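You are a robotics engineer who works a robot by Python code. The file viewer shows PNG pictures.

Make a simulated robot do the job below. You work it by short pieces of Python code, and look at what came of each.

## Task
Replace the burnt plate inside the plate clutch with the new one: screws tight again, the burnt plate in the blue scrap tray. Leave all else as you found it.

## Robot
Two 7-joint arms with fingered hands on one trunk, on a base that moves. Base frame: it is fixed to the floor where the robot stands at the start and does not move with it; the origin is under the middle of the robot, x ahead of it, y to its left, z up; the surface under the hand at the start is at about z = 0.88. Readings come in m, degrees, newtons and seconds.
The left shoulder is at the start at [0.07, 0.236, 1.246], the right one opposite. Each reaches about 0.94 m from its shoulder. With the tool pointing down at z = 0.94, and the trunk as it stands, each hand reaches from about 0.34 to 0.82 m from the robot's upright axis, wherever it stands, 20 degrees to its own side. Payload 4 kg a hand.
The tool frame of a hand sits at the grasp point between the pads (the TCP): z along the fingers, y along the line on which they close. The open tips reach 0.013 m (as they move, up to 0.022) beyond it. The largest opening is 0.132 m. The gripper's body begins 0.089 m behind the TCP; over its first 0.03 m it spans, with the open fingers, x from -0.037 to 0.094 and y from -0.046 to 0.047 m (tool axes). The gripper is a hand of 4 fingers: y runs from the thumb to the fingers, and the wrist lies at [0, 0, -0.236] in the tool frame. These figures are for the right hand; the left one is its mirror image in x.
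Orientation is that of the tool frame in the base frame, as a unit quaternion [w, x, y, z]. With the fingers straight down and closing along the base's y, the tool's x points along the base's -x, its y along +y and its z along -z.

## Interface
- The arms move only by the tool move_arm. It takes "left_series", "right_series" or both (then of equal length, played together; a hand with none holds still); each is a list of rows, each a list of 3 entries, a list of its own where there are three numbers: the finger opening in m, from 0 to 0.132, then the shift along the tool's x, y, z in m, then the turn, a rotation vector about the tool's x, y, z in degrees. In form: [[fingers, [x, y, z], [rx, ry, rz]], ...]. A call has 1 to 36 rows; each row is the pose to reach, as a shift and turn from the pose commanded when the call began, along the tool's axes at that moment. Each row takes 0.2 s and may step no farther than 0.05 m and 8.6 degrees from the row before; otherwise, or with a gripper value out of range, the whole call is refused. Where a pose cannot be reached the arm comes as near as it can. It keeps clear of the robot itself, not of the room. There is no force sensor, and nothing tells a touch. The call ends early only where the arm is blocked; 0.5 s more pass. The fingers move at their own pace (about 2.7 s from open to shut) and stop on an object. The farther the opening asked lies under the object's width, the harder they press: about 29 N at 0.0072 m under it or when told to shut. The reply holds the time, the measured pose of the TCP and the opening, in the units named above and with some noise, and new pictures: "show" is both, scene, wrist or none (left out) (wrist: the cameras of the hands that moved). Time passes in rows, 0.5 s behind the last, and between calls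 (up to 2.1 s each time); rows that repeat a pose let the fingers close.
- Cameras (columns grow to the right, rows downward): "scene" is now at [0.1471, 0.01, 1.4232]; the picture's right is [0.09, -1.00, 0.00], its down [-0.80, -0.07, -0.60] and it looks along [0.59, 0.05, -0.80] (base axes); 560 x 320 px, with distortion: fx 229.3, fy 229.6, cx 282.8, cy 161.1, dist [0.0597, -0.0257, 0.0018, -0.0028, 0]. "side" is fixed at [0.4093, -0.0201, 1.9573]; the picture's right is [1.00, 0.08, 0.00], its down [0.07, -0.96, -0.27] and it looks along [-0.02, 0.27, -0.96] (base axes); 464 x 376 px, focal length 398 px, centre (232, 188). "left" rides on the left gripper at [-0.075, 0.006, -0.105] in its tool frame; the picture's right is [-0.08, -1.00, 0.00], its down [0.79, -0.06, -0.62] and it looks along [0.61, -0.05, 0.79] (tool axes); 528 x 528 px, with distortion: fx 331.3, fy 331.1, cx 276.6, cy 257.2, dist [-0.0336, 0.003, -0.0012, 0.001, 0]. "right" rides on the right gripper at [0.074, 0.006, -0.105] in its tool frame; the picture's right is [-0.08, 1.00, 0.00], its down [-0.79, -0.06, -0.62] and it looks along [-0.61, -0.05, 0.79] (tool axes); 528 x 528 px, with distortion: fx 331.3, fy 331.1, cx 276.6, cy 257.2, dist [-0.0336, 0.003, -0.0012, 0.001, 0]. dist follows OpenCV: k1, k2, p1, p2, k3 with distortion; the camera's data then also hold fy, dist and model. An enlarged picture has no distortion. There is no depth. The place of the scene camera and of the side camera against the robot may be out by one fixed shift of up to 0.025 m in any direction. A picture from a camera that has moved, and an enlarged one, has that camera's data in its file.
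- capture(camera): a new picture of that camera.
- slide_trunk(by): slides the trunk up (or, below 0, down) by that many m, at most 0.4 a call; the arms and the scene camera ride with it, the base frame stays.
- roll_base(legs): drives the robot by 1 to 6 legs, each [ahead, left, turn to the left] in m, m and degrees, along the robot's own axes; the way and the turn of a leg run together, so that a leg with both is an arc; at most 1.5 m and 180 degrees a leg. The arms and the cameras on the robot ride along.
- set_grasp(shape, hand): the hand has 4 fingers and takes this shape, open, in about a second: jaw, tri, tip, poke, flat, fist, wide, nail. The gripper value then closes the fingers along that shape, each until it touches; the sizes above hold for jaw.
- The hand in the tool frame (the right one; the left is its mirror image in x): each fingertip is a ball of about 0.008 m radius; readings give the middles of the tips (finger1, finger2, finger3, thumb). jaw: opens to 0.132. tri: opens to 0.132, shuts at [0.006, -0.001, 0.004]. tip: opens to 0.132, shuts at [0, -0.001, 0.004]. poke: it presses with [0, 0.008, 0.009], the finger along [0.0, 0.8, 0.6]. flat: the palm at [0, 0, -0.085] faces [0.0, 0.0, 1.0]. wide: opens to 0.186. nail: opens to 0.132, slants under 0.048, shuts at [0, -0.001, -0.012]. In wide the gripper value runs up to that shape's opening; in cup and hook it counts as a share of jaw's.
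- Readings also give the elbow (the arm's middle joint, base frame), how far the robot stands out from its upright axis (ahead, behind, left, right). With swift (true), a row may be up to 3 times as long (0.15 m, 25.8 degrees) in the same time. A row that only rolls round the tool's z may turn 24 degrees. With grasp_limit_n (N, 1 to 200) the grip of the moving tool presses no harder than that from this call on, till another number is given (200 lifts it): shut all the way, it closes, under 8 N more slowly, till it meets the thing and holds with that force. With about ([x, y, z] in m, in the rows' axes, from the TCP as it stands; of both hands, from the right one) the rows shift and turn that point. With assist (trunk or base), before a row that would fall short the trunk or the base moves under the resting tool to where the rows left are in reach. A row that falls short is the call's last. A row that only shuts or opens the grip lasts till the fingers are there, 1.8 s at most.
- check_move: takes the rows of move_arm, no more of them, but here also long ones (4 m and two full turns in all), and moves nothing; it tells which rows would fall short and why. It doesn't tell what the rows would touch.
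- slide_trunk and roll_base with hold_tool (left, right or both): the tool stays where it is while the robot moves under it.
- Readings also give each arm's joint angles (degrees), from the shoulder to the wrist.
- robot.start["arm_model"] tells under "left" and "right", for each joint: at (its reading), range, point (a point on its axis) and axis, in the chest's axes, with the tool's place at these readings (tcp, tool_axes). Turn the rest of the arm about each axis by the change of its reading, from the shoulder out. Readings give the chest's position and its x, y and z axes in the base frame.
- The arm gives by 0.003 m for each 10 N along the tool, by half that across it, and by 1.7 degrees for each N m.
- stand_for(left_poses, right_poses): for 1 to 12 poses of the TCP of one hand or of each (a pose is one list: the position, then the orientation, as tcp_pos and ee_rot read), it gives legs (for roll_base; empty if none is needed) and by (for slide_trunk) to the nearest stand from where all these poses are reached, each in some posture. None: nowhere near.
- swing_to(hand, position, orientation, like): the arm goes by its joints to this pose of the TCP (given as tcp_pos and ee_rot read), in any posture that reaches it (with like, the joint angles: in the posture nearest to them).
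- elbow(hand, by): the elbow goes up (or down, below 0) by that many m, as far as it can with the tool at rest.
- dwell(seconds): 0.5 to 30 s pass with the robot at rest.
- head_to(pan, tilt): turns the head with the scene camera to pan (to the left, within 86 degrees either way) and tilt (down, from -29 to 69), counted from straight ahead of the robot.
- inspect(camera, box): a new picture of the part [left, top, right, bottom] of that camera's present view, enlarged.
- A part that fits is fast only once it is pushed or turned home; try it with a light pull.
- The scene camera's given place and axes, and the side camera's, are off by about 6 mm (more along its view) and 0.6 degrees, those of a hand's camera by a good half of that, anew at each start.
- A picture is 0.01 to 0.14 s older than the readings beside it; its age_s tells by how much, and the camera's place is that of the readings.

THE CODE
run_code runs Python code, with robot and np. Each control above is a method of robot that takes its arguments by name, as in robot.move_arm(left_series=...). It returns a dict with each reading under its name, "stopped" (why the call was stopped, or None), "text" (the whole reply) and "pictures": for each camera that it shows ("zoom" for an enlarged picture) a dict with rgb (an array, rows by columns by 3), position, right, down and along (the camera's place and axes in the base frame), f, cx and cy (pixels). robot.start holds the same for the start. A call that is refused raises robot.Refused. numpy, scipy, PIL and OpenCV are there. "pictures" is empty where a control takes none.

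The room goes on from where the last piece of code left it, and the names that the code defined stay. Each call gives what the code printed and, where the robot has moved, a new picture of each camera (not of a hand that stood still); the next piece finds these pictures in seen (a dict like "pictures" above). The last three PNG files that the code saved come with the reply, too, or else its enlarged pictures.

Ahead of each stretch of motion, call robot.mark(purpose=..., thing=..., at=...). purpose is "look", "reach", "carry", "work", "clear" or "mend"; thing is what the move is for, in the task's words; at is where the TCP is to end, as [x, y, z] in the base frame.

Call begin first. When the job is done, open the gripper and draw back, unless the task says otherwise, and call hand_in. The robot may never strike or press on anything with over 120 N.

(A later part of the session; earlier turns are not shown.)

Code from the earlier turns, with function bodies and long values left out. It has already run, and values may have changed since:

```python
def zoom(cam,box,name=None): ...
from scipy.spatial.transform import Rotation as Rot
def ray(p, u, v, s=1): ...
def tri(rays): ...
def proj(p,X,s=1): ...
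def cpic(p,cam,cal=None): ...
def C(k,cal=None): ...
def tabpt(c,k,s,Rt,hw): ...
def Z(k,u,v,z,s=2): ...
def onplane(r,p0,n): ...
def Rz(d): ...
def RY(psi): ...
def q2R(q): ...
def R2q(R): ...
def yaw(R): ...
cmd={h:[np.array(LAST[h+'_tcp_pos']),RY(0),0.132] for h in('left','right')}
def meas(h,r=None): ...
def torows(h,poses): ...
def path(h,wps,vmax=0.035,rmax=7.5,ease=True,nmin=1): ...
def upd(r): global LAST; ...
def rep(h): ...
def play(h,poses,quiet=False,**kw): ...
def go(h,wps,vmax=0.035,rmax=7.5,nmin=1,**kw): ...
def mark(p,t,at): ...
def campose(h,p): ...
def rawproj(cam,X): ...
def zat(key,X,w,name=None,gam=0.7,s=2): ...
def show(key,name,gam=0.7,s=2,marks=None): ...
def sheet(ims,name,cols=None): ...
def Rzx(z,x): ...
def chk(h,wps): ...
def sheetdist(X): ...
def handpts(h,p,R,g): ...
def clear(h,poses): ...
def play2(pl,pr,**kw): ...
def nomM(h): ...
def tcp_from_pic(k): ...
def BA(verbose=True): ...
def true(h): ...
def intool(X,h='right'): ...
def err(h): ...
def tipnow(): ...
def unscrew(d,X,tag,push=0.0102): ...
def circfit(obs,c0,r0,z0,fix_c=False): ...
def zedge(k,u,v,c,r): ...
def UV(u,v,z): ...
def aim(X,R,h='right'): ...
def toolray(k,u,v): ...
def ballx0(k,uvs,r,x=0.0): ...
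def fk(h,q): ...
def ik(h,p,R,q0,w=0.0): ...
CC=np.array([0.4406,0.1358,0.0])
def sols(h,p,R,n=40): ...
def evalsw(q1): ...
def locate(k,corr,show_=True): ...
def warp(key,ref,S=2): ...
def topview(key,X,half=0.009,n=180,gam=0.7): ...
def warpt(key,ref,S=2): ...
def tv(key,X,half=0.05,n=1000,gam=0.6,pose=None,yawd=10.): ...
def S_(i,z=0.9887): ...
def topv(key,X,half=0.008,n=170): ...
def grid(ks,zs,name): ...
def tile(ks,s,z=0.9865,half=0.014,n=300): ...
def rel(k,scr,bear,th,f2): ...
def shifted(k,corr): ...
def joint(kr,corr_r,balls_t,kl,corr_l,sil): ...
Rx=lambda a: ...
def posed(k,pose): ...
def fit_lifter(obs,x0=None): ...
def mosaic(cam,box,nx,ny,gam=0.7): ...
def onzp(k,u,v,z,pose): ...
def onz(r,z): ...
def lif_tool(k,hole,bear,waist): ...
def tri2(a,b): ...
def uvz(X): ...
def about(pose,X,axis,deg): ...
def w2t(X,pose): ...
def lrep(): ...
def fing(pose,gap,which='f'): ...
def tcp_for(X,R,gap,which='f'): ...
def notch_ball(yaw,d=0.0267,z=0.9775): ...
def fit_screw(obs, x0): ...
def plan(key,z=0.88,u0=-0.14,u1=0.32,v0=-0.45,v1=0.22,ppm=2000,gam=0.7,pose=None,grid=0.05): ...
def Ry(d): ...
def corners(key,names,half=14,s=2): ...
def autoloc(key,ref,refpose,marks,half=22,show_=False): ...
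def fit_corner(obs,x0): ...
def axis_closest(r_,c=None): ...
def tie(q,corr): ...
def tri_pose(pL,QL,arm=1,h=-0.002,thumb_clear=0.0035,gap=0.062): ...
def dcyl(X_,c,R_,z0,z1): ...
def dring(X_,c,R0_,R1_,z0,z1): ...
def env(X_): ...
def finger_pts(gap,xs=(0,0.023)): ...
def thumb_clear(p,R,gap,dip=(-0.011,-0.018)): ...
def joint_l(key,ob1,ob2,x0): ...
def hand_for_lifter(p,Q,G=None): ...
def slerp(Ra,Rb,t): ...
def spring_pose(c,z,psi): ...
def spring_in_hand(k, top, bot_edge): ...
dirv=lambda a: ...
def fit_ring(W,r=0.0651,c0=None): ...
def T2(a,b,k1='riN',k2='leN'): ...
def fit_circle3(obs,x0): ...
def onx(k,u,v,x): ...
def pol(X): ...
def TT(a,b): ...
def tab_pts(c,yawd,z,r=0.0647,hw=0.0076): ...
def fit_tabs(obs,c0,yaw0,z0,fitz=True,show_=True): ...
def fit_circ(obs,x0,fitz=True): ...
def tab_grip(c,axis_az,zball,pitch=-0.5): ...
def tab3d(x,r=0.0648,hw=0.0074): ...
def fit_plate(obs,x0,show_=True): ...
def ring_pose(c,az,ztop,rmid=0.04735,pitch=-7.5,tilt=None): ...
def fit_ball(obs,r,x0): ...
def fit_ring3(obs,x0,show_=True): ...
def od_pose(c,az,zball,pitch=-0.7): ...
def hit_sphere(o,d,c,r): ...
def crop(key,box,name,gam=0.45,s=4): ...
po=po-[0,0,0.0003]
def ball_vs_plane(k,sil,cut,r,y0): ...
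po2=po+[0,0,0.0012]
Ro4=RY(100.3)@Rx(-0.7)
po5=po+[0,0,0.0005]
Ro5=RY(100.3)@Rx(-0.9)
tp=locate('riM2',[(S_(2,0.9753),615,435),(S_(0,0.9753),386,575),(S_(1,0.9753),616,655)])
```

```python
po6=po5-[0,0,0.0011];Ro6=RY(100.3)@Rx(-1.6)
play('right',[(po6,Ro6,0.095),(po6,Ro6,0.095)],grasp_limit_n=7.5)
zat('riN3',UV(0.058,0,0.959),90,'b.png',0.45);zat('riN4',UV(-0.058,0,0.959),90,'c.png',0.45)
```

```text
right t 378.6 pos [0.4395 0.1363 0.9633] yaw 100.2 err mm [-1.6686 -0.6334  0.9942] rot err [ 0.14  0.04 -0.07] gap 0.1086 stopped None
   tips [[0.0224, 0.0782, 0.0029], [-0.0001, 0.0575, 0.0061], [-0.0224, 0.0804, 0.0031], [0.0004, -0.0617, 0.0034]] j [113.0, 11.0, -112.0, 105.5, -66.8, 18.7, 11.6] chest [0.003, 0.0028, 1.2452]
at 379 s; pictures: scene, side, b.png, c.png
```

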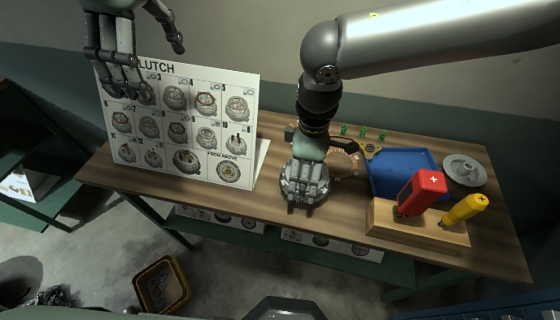

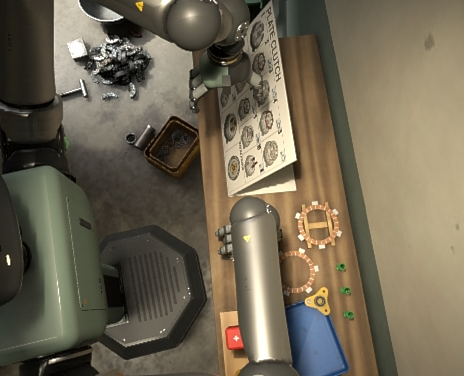

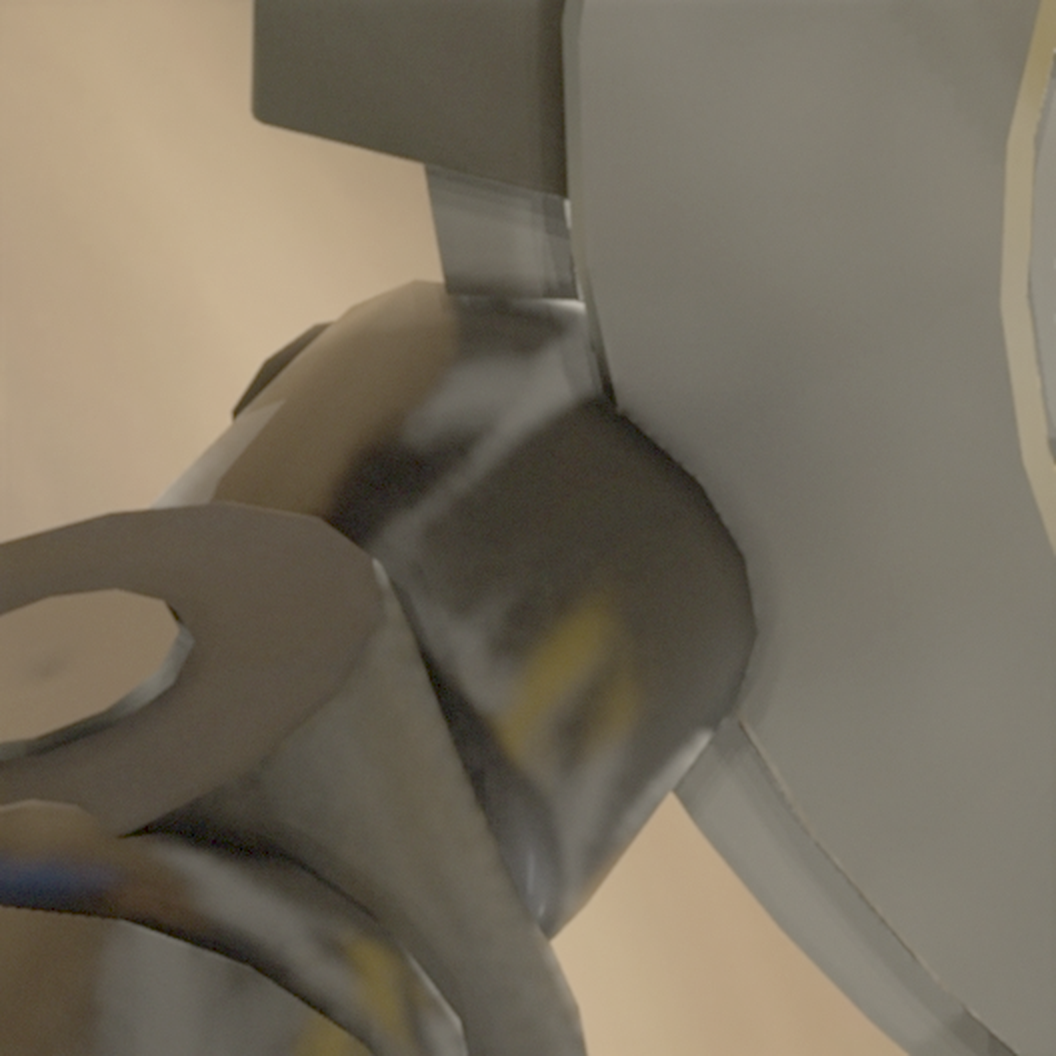

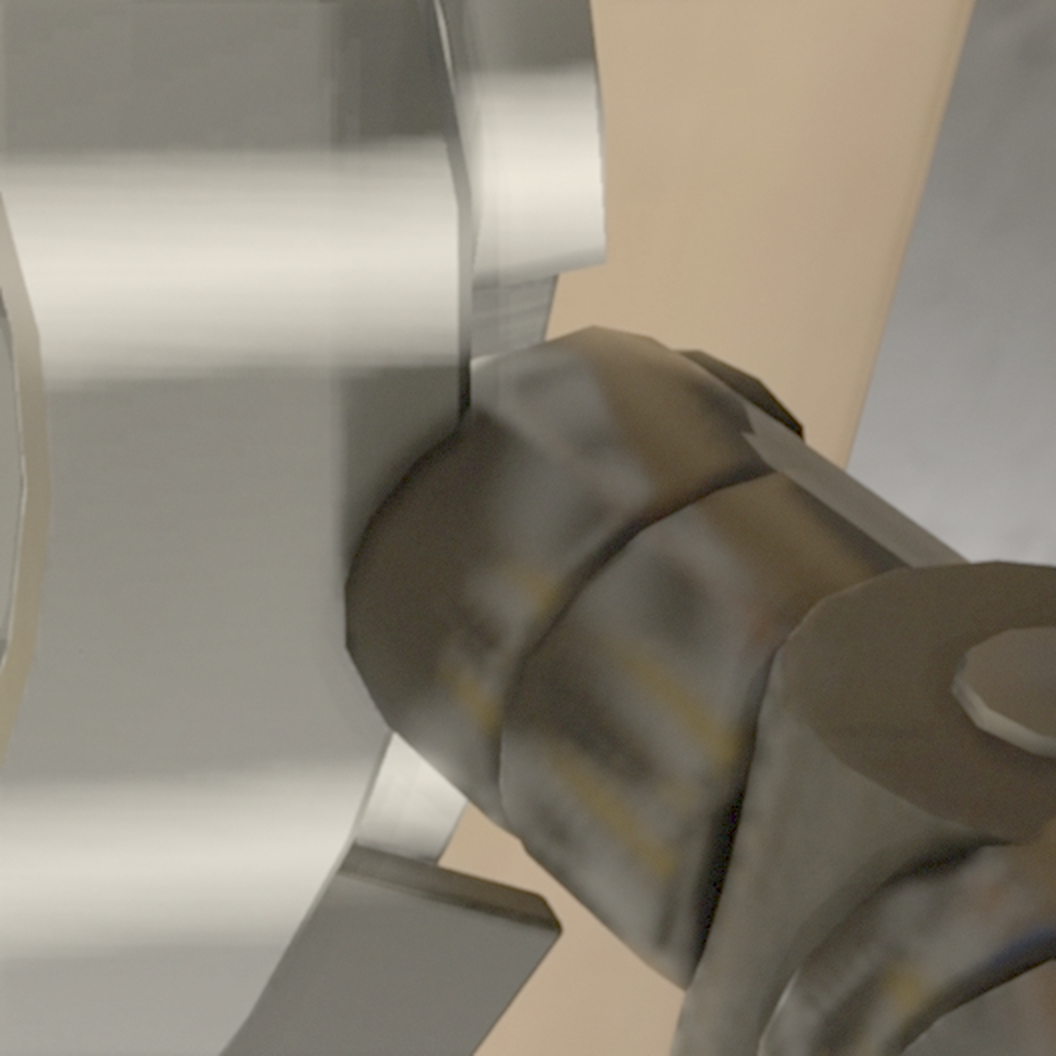

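```python
ball_vs_plane('riN3',[(415,281),(340,320),(735,715)],[(618,412),(697,478),(745,558),(756,632)],0.0093,-0.061)
mark('carry','steel ring',np.r_[0.62,0.2,0.905])
play('right',[(po6+[0,0,dz],Ro6,0.095) for dz in (0.001,0.003,0.0055,0.008)],grasp_limit_n=10)
zat('riO2',UV(0,0,0.965),480)
zat('leO2',UV(-0.0,0,0.96),130,'a.png')
zat('riO3',UV(0.058,0,0.965),90,'b.png',0.45);zat('riO4',UV(-0.058,0,0.965),90,'c.png',0.45)
```

```text
ball y,z [-60.7   5. ] ring top z 2.0 centre below top by 3.0 [ 0.05  0.1   0.27  0.11  0.01 -0.09 -0.11]
right t 379.9 pos [0.4394 0.1365 0.9709] yaw 100.2 err mm [-1.7686 -0.4334  0.5942] rot err [ 0.05  0.11 -0.07] gap 0.1008 stopped None
   tips [[0.0227, 0.079, 0.0022], [0.0001, 0.0502, 0.0062], [-0.0224, 0.0804, 0.0031], [-0.0005, -0.0573, 0.0038]] j [113.7, 11.1, -111.5, 105.4, -67.2, 19.6, 11.4] chest [0.003, 0.0031, 1.2452]
at 380 s; pictures: scene, right, side, a.png, b.png, c.png
```

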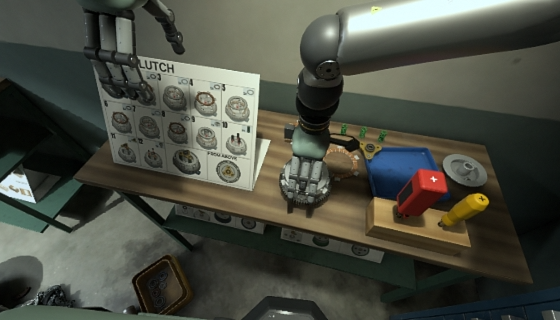

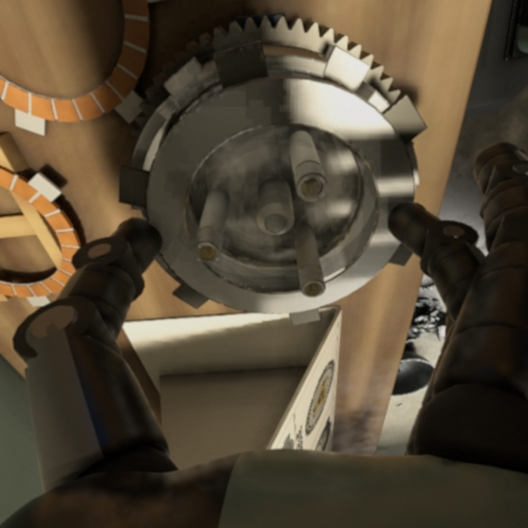

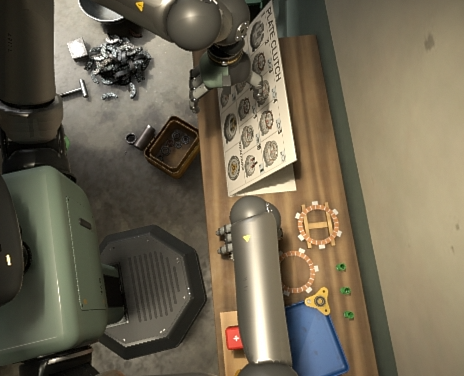

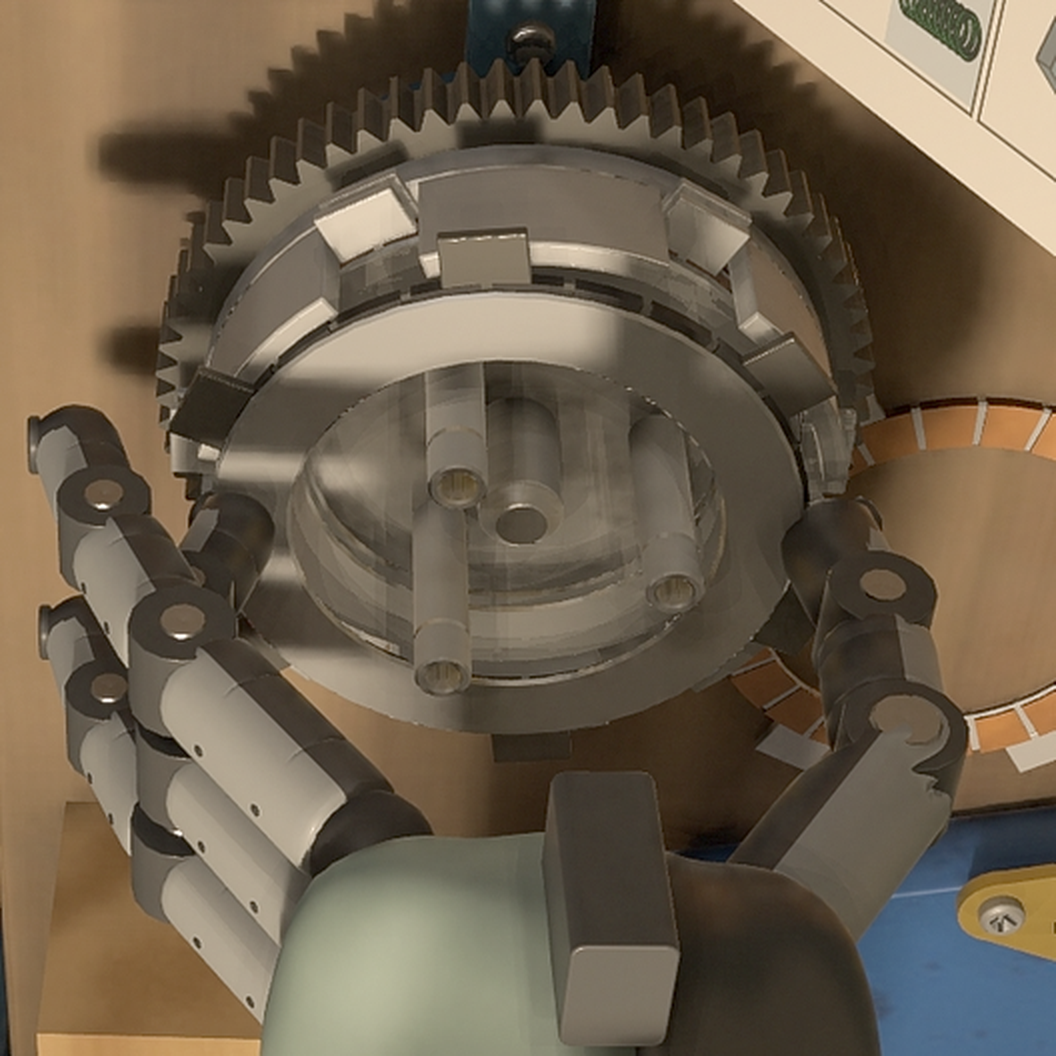

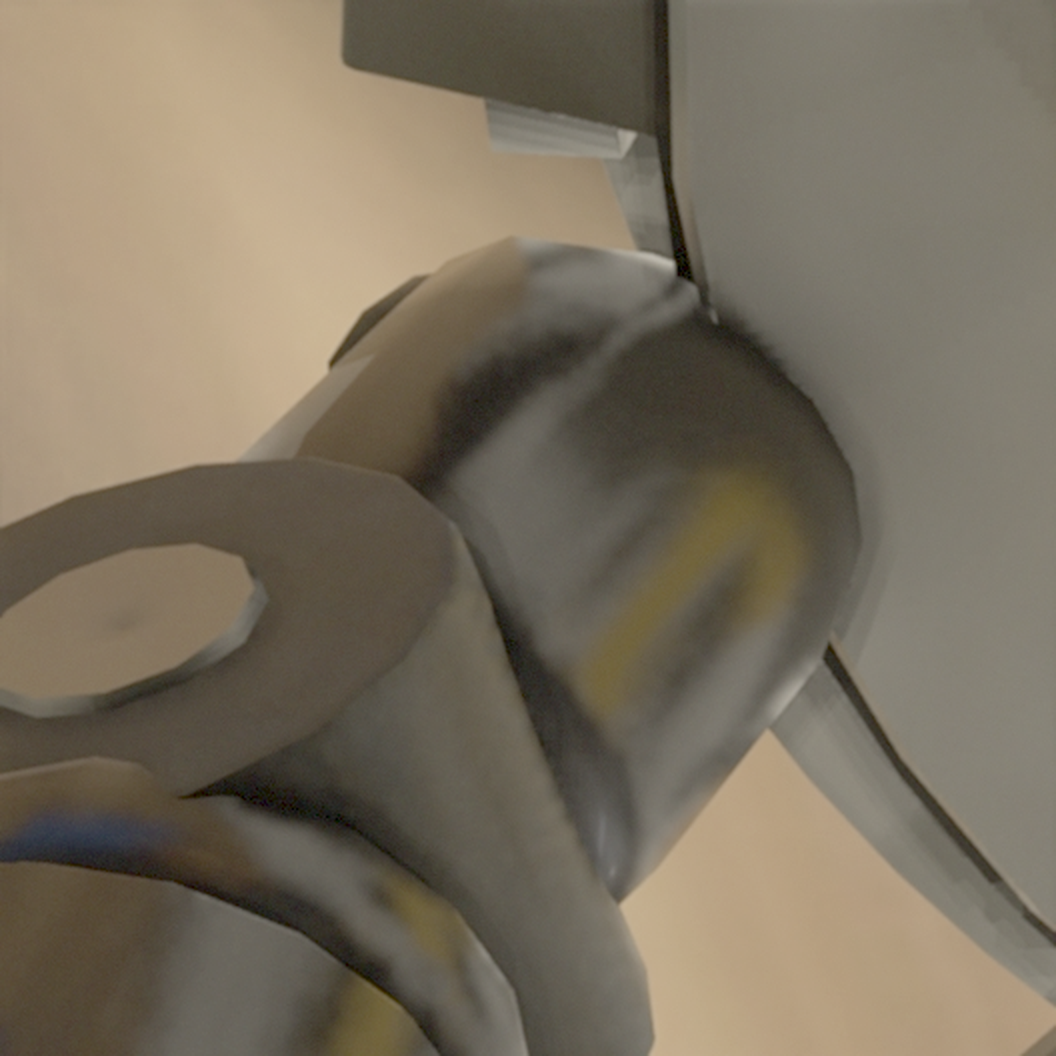

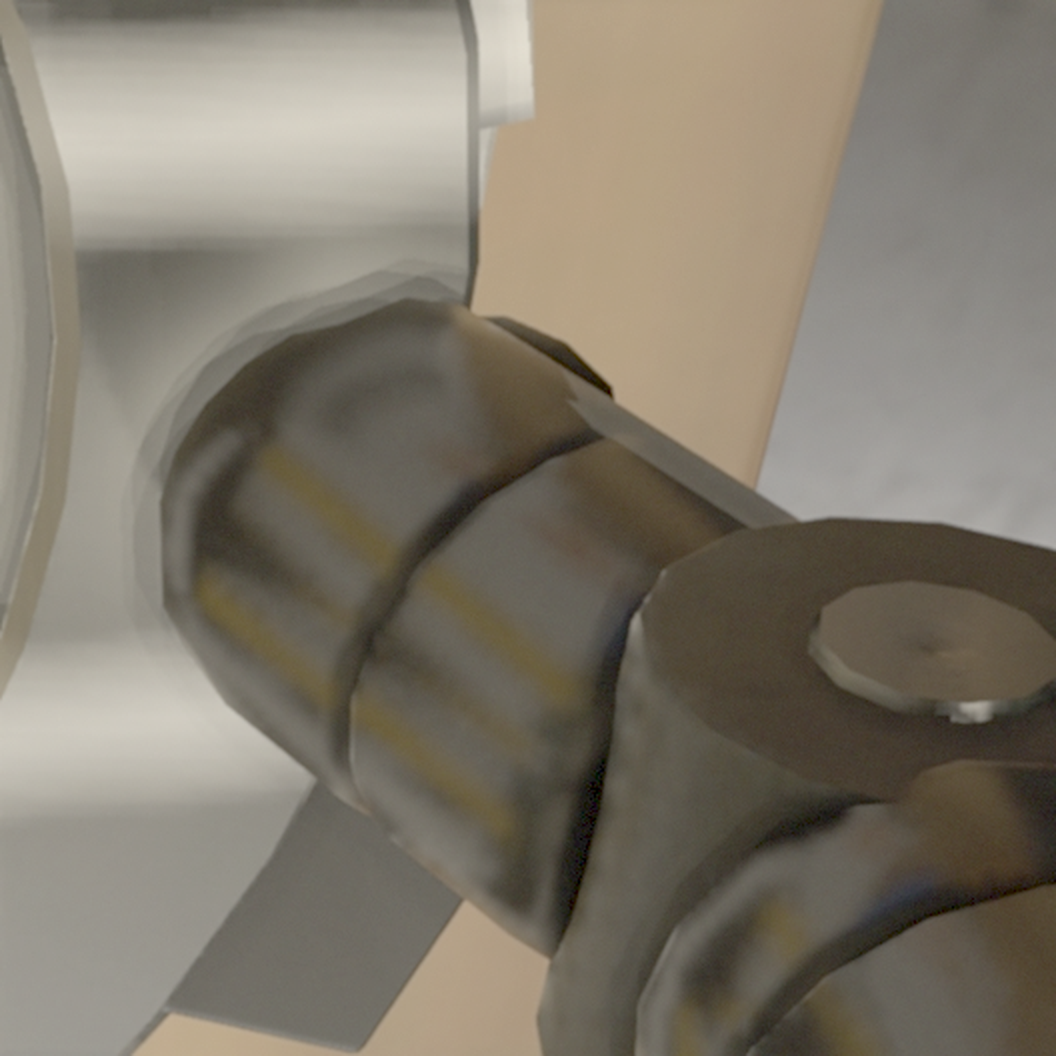

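```python
import inspect
X=np.array([CC[0],CC[1],0.957])
zat('scA1',X,110,'a1.png',0.7)
zat('riA1',X,528,'a2.png',0.7)
zat('leA1',X,220,'a3.png',0.7)
```

```text
at 380 s; pictures: a1.png, a2.png, a3.png
```

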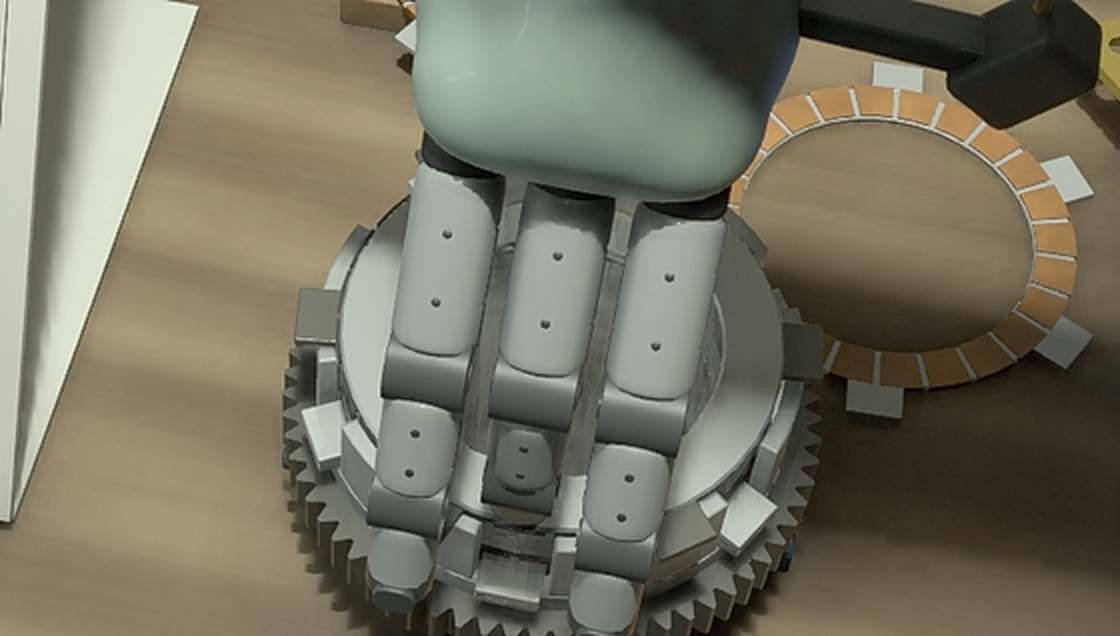

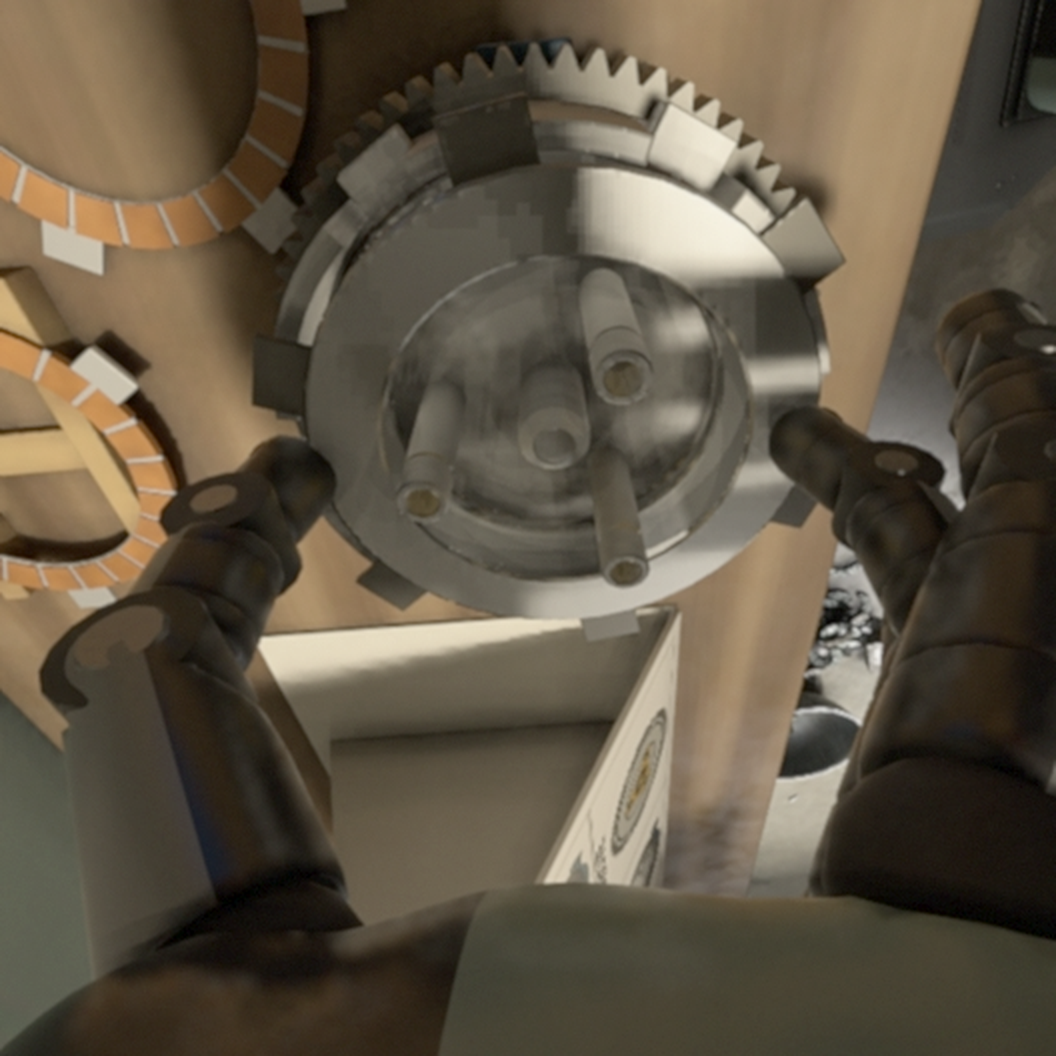

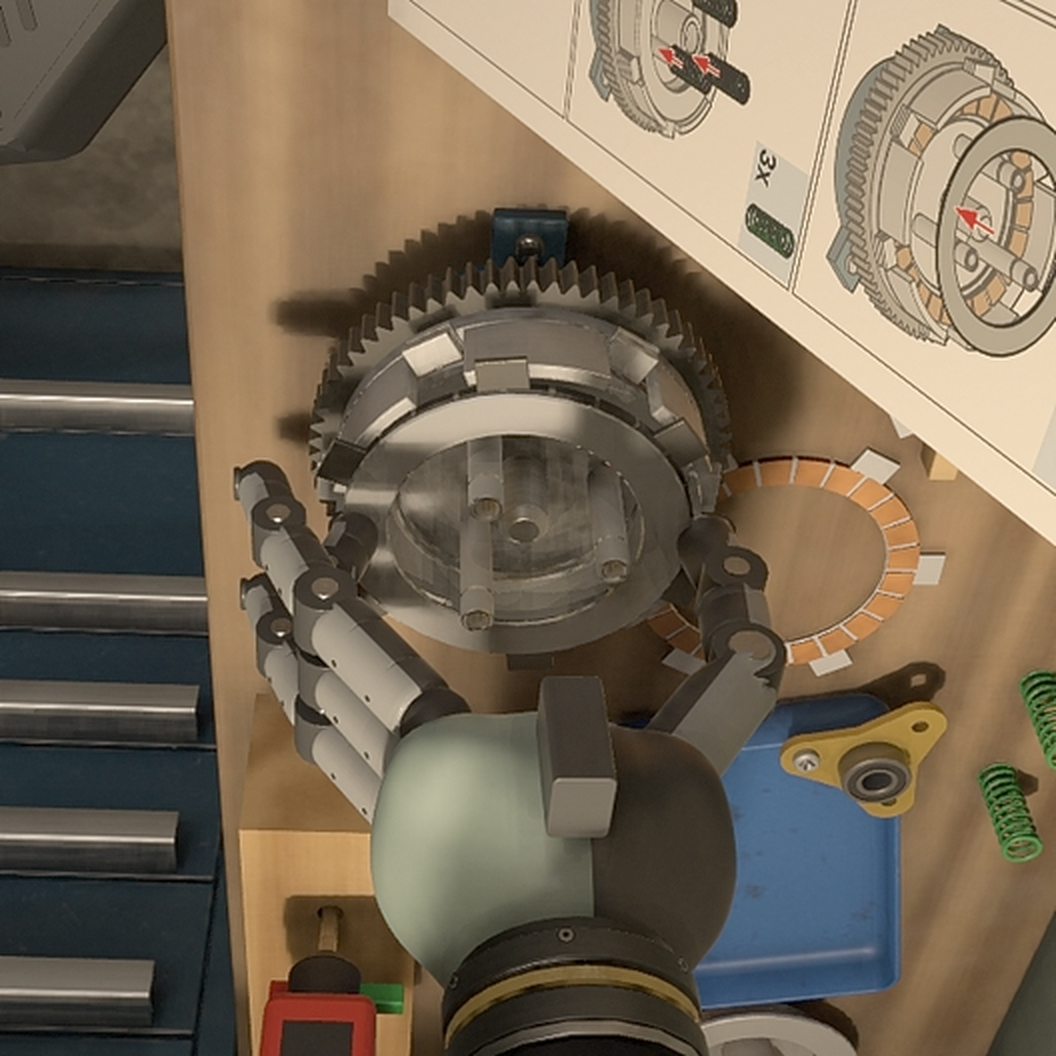

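```python
mark('mend','steel plate above the burnt plate',cmd['right'][0])
r=robot.set_grasp(shape='nail',hand='right');cmd['right'][2]=0.132;upd(r);rep('right')
X=np.array([CC[0],CC[1],0.957])
zat('riA2',X,320,'a2.png',0.7)
zat('leA2',X,110,'a3.png',0.7)
zat('scA2',X,90,'a1.png',0.7)
```

```text
right t 380.8 pos [0.4402 0.1363 0.9699] yaw 100.2 err mm [-0.9686 -0.6334 -0.4058] rot err [ 0.14  0.04 -0.07] gap 0.1313 stopped None
   tips [[0.0226, 0.1004, -0.011], [-0.0003, 0.0737, 0.0062], [-0.023, 0.0999, -0.0114], [-0.0006, -0.0748, 0.0032]] j [113.7, 11.2, -111.6, 105.5, -67.2, 19.5, 11.5] chest [0.0031, 0.003, 1.2451]
at 381 s; pictures: scene, right, side, a2.png, a3.png, a1.png
```

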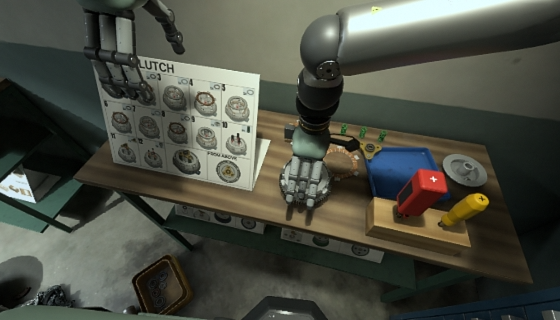

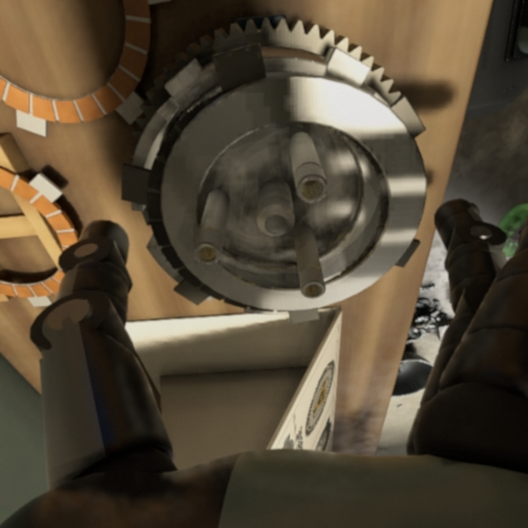

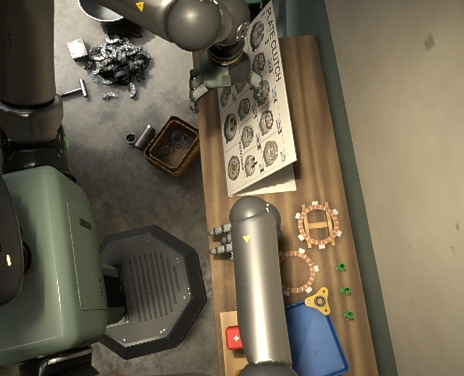

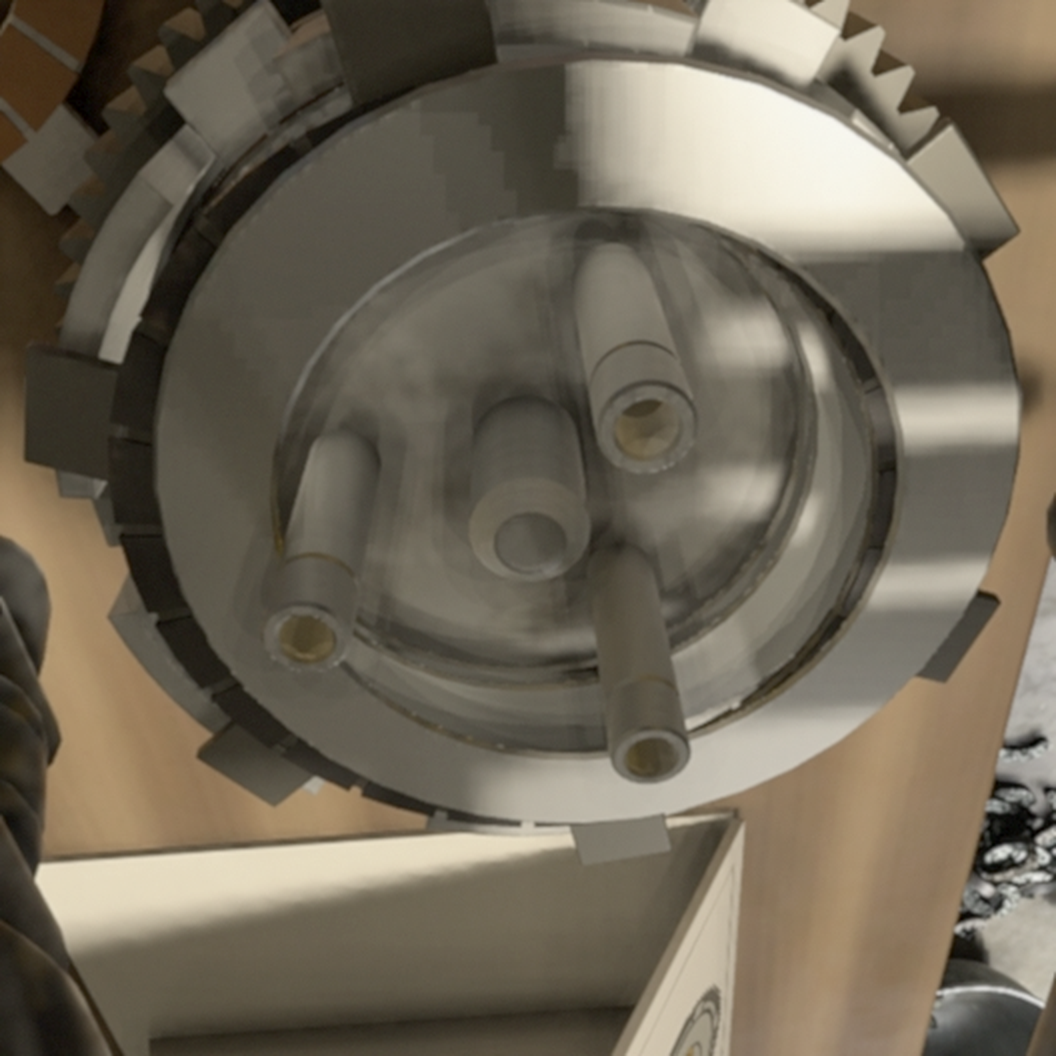

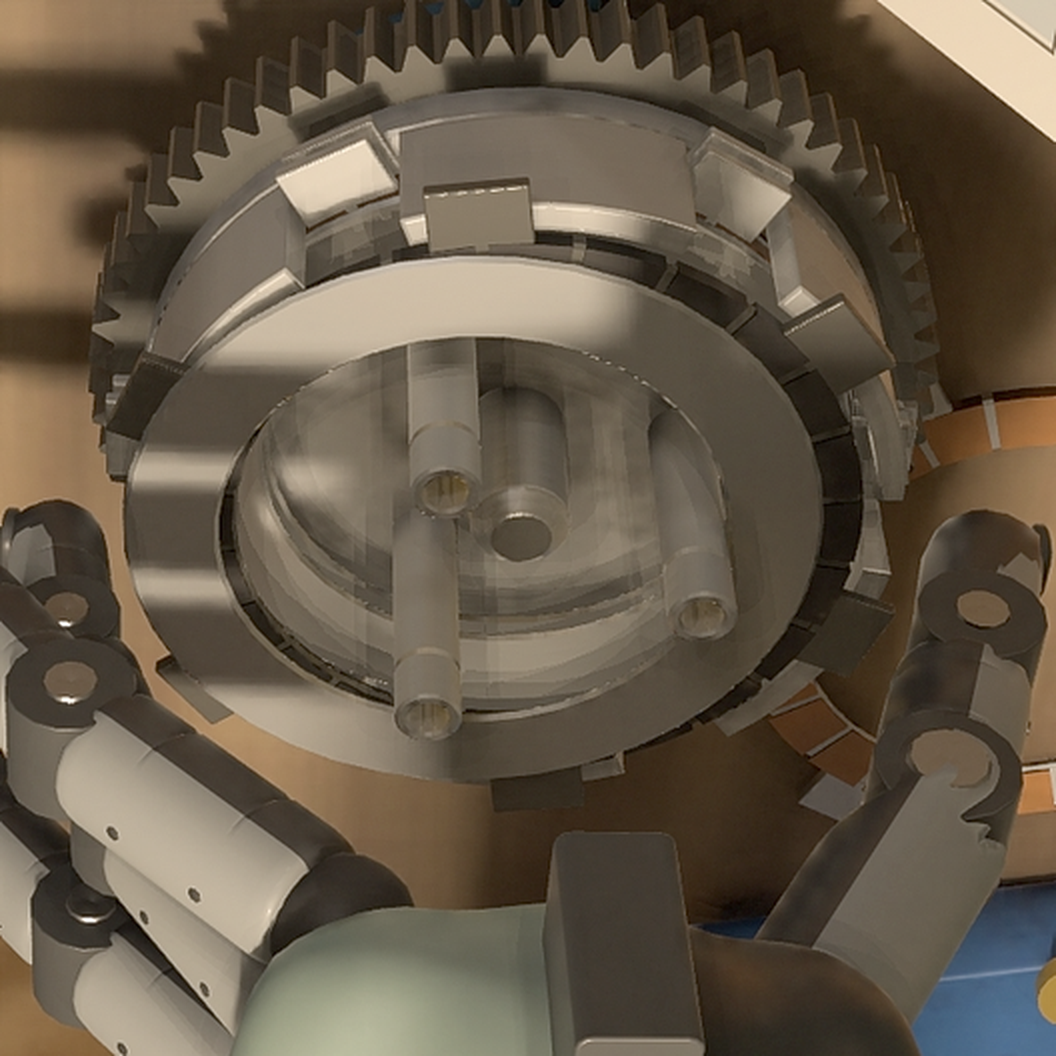

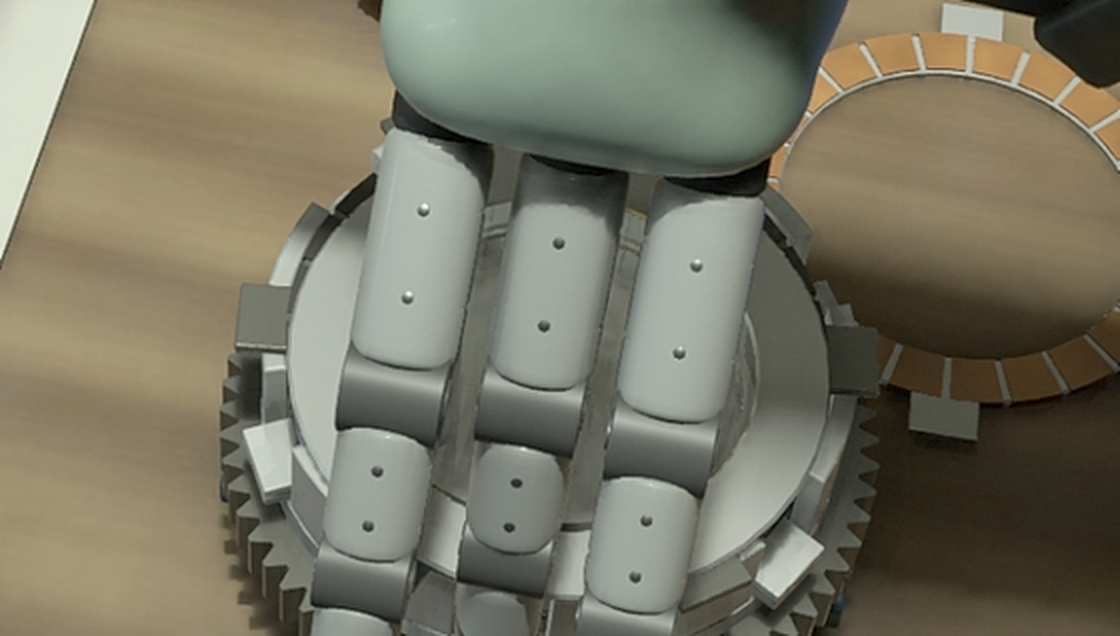

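```python
T=0.9753
pose=locate('riA2',[(S_(0,T),306,637),(S_(2,T),643,427),(S_(1,T),650,754)])
qr=posed('riA2',pose)
print('true-cmd',(pose[0]-cmd['right'][0])*1000)
ql=tie(C('leA2'),[(S_(1,T),445,491),(S_(2,T),427,717),(S_(0,T),701,616)])
xb=fit_plate([(qr,[(26,347),(24,460),(1019,232),(951,122),(999,600),(946,681),(670,852),(582,864),(197,756),(275,805)]),
              (ql,[(424,195),(528,186),(844,298),(894,361),(894,607),(849,675),(495,810),(582,807),(157,668),(214,722)])],np.r_[CC[:2],0.956,0,0,49])
xs,ns=fit_ring3([(qr,0.0546,[(155,470),(160,400),(200,260),(300,150),(450,80),(600,60),(750,85),(900,165),(985,270),(1019,420),(990,560),(920,680),(760,785),(560,821),(400,795),(260,715),(190,610)]),
                 (qr,0.0401,[(903,450),(885,560),(830,650),(870,340),(760,250),(600,210),(400,265)]),
                 (ql,0.0546,[(126,520),(140,440),(823,510),(790,620),(700,715),(480,778),(300,742),(170,640)]),
                 (ql,0.0401,[(220,510),(240,440),(300,380),(480,337),(640,375),(240,610)])],np.r_[CC[:2],0.958,0,0])
```

```text
locate: shift mm [ 0.01   -1.3405  0.9438] yaw -0.56 res [-0.4  0.1  0.5  0.3 -0.2 -0.5]
true-cmd [-1.6639 -2.4288 -0.0275]
tie mm [ 1.33 -0.46] [ 0.5  0.4 -0.2 -0.7 -0.3  0.2]
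plate: centre [ -1.5   0.6 956.1] tilt [0.15 0.64] yaw 48.62 res [ 0.3  2.7  0.4 -0.4 -3.3 -3.6 -3.5 -0.2  1.4  2.9 -0.1  0.9  0.  -2.8  1.2 -0.1  0.7  0.2 -0.7 -0.1  2.  -1.3  0.6 -1.5  0.4  1.2  0.5  0.9 -0.4
  5.3 -1.1 -2.2 -0.7  0.5 -0.4 -3.3 -2.   4.1 -3.5  1.8]
ring: centre [ -7.5  -0.4 958. ] slope up along u,v (deg) [0.  0.4] res [-0.3 -0.3  1.1  1.   0.2 -0.3 -0.5 -0.   0.3  0.1 -0.1  1.1  0.  -0.9 -0.   1.  -0.2  0.5  0.3  0.4  0.9 -0.1 -0.   0.5 -0.6 -0.1  0.  -0.2  0.7
  0.2 -0.9 -1.5 -0.6  0.6  0.8 -0.6  0.4 -0.1]
at 381 s; pictures: none, as the robot has not moved
```

```python
Et=pose[0]-cmd['right'][0]
Rn=RY(100.3)
pn=UV(-0.0545,-0.0004,0.9566+0.002*-1)-Et   # nail edge (z_tool=-2) at the steel's underside
pn[2]=0.9566-0.002-Et[2]
print(pn)
p0=cmd['right'][0].copy()
mark('reach','steel plate above the burnt plate',pn)
rows=[]
prof=[(0,0.006,0.132),(0.02,0.016,0.128),(0.08,0.024,0.118),(0.2,0.027,0.108),(0.38,0.027,0.098),(0.58,0.027,0.088),(0.76,0.027,0.078),(0.9,0.027,0.068),(0.97,0.026,0.058),(1,0.024,0.048),(1,0.020,0.038),(1,0.014,0.028),(1,0.006,0.024),(1,-0.002,0.024),(1,-0.007,0.024)]
from scipy.spatial.transform import Slerp
sl=Slerp([0,1],Rot.from_matrix([cmd['right'][1],Rn]))
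for s,dz,g in prof:
    p=p0+(pn-p0)*s;p[2]=p0[2]+dz;rows.append((p,sl(s).as_matrix(),g))
play('right',rows)
Xp=UV(-0.055,0,0.96)
zat('riA3',Xp,200,'a2.png',0.6)
zat('leA3',Xp,88,'a3.png',0.6)
zat('riA3w',Xp,528,'a1.png',0.7)
```

```text
[0.3887 0.1284 0.9546]
right t 384.3 pos [0.386  0.1281 0.9645] yaw 100.0 err mm [-2.6613 -0.271   1.1942] rot err [ 0.    0.   -0.32] gap 0.0252 stopped None
   tips [[0.0227, 0.0988, -0.0095], [-0.0001, 0.0192, -0.0106], [-0.0235, 0.0991, -0.0084], [-0.0008, -0.0227, -0.0136]] j [113.6, 10.4, -108.6, 115.7, -67.3, 14.7, 22.4] chest [0.0031, 0.003, 1.2439]
at 384 s; pictures: scene, right, side, a2.png, a3.png, a1.png
```

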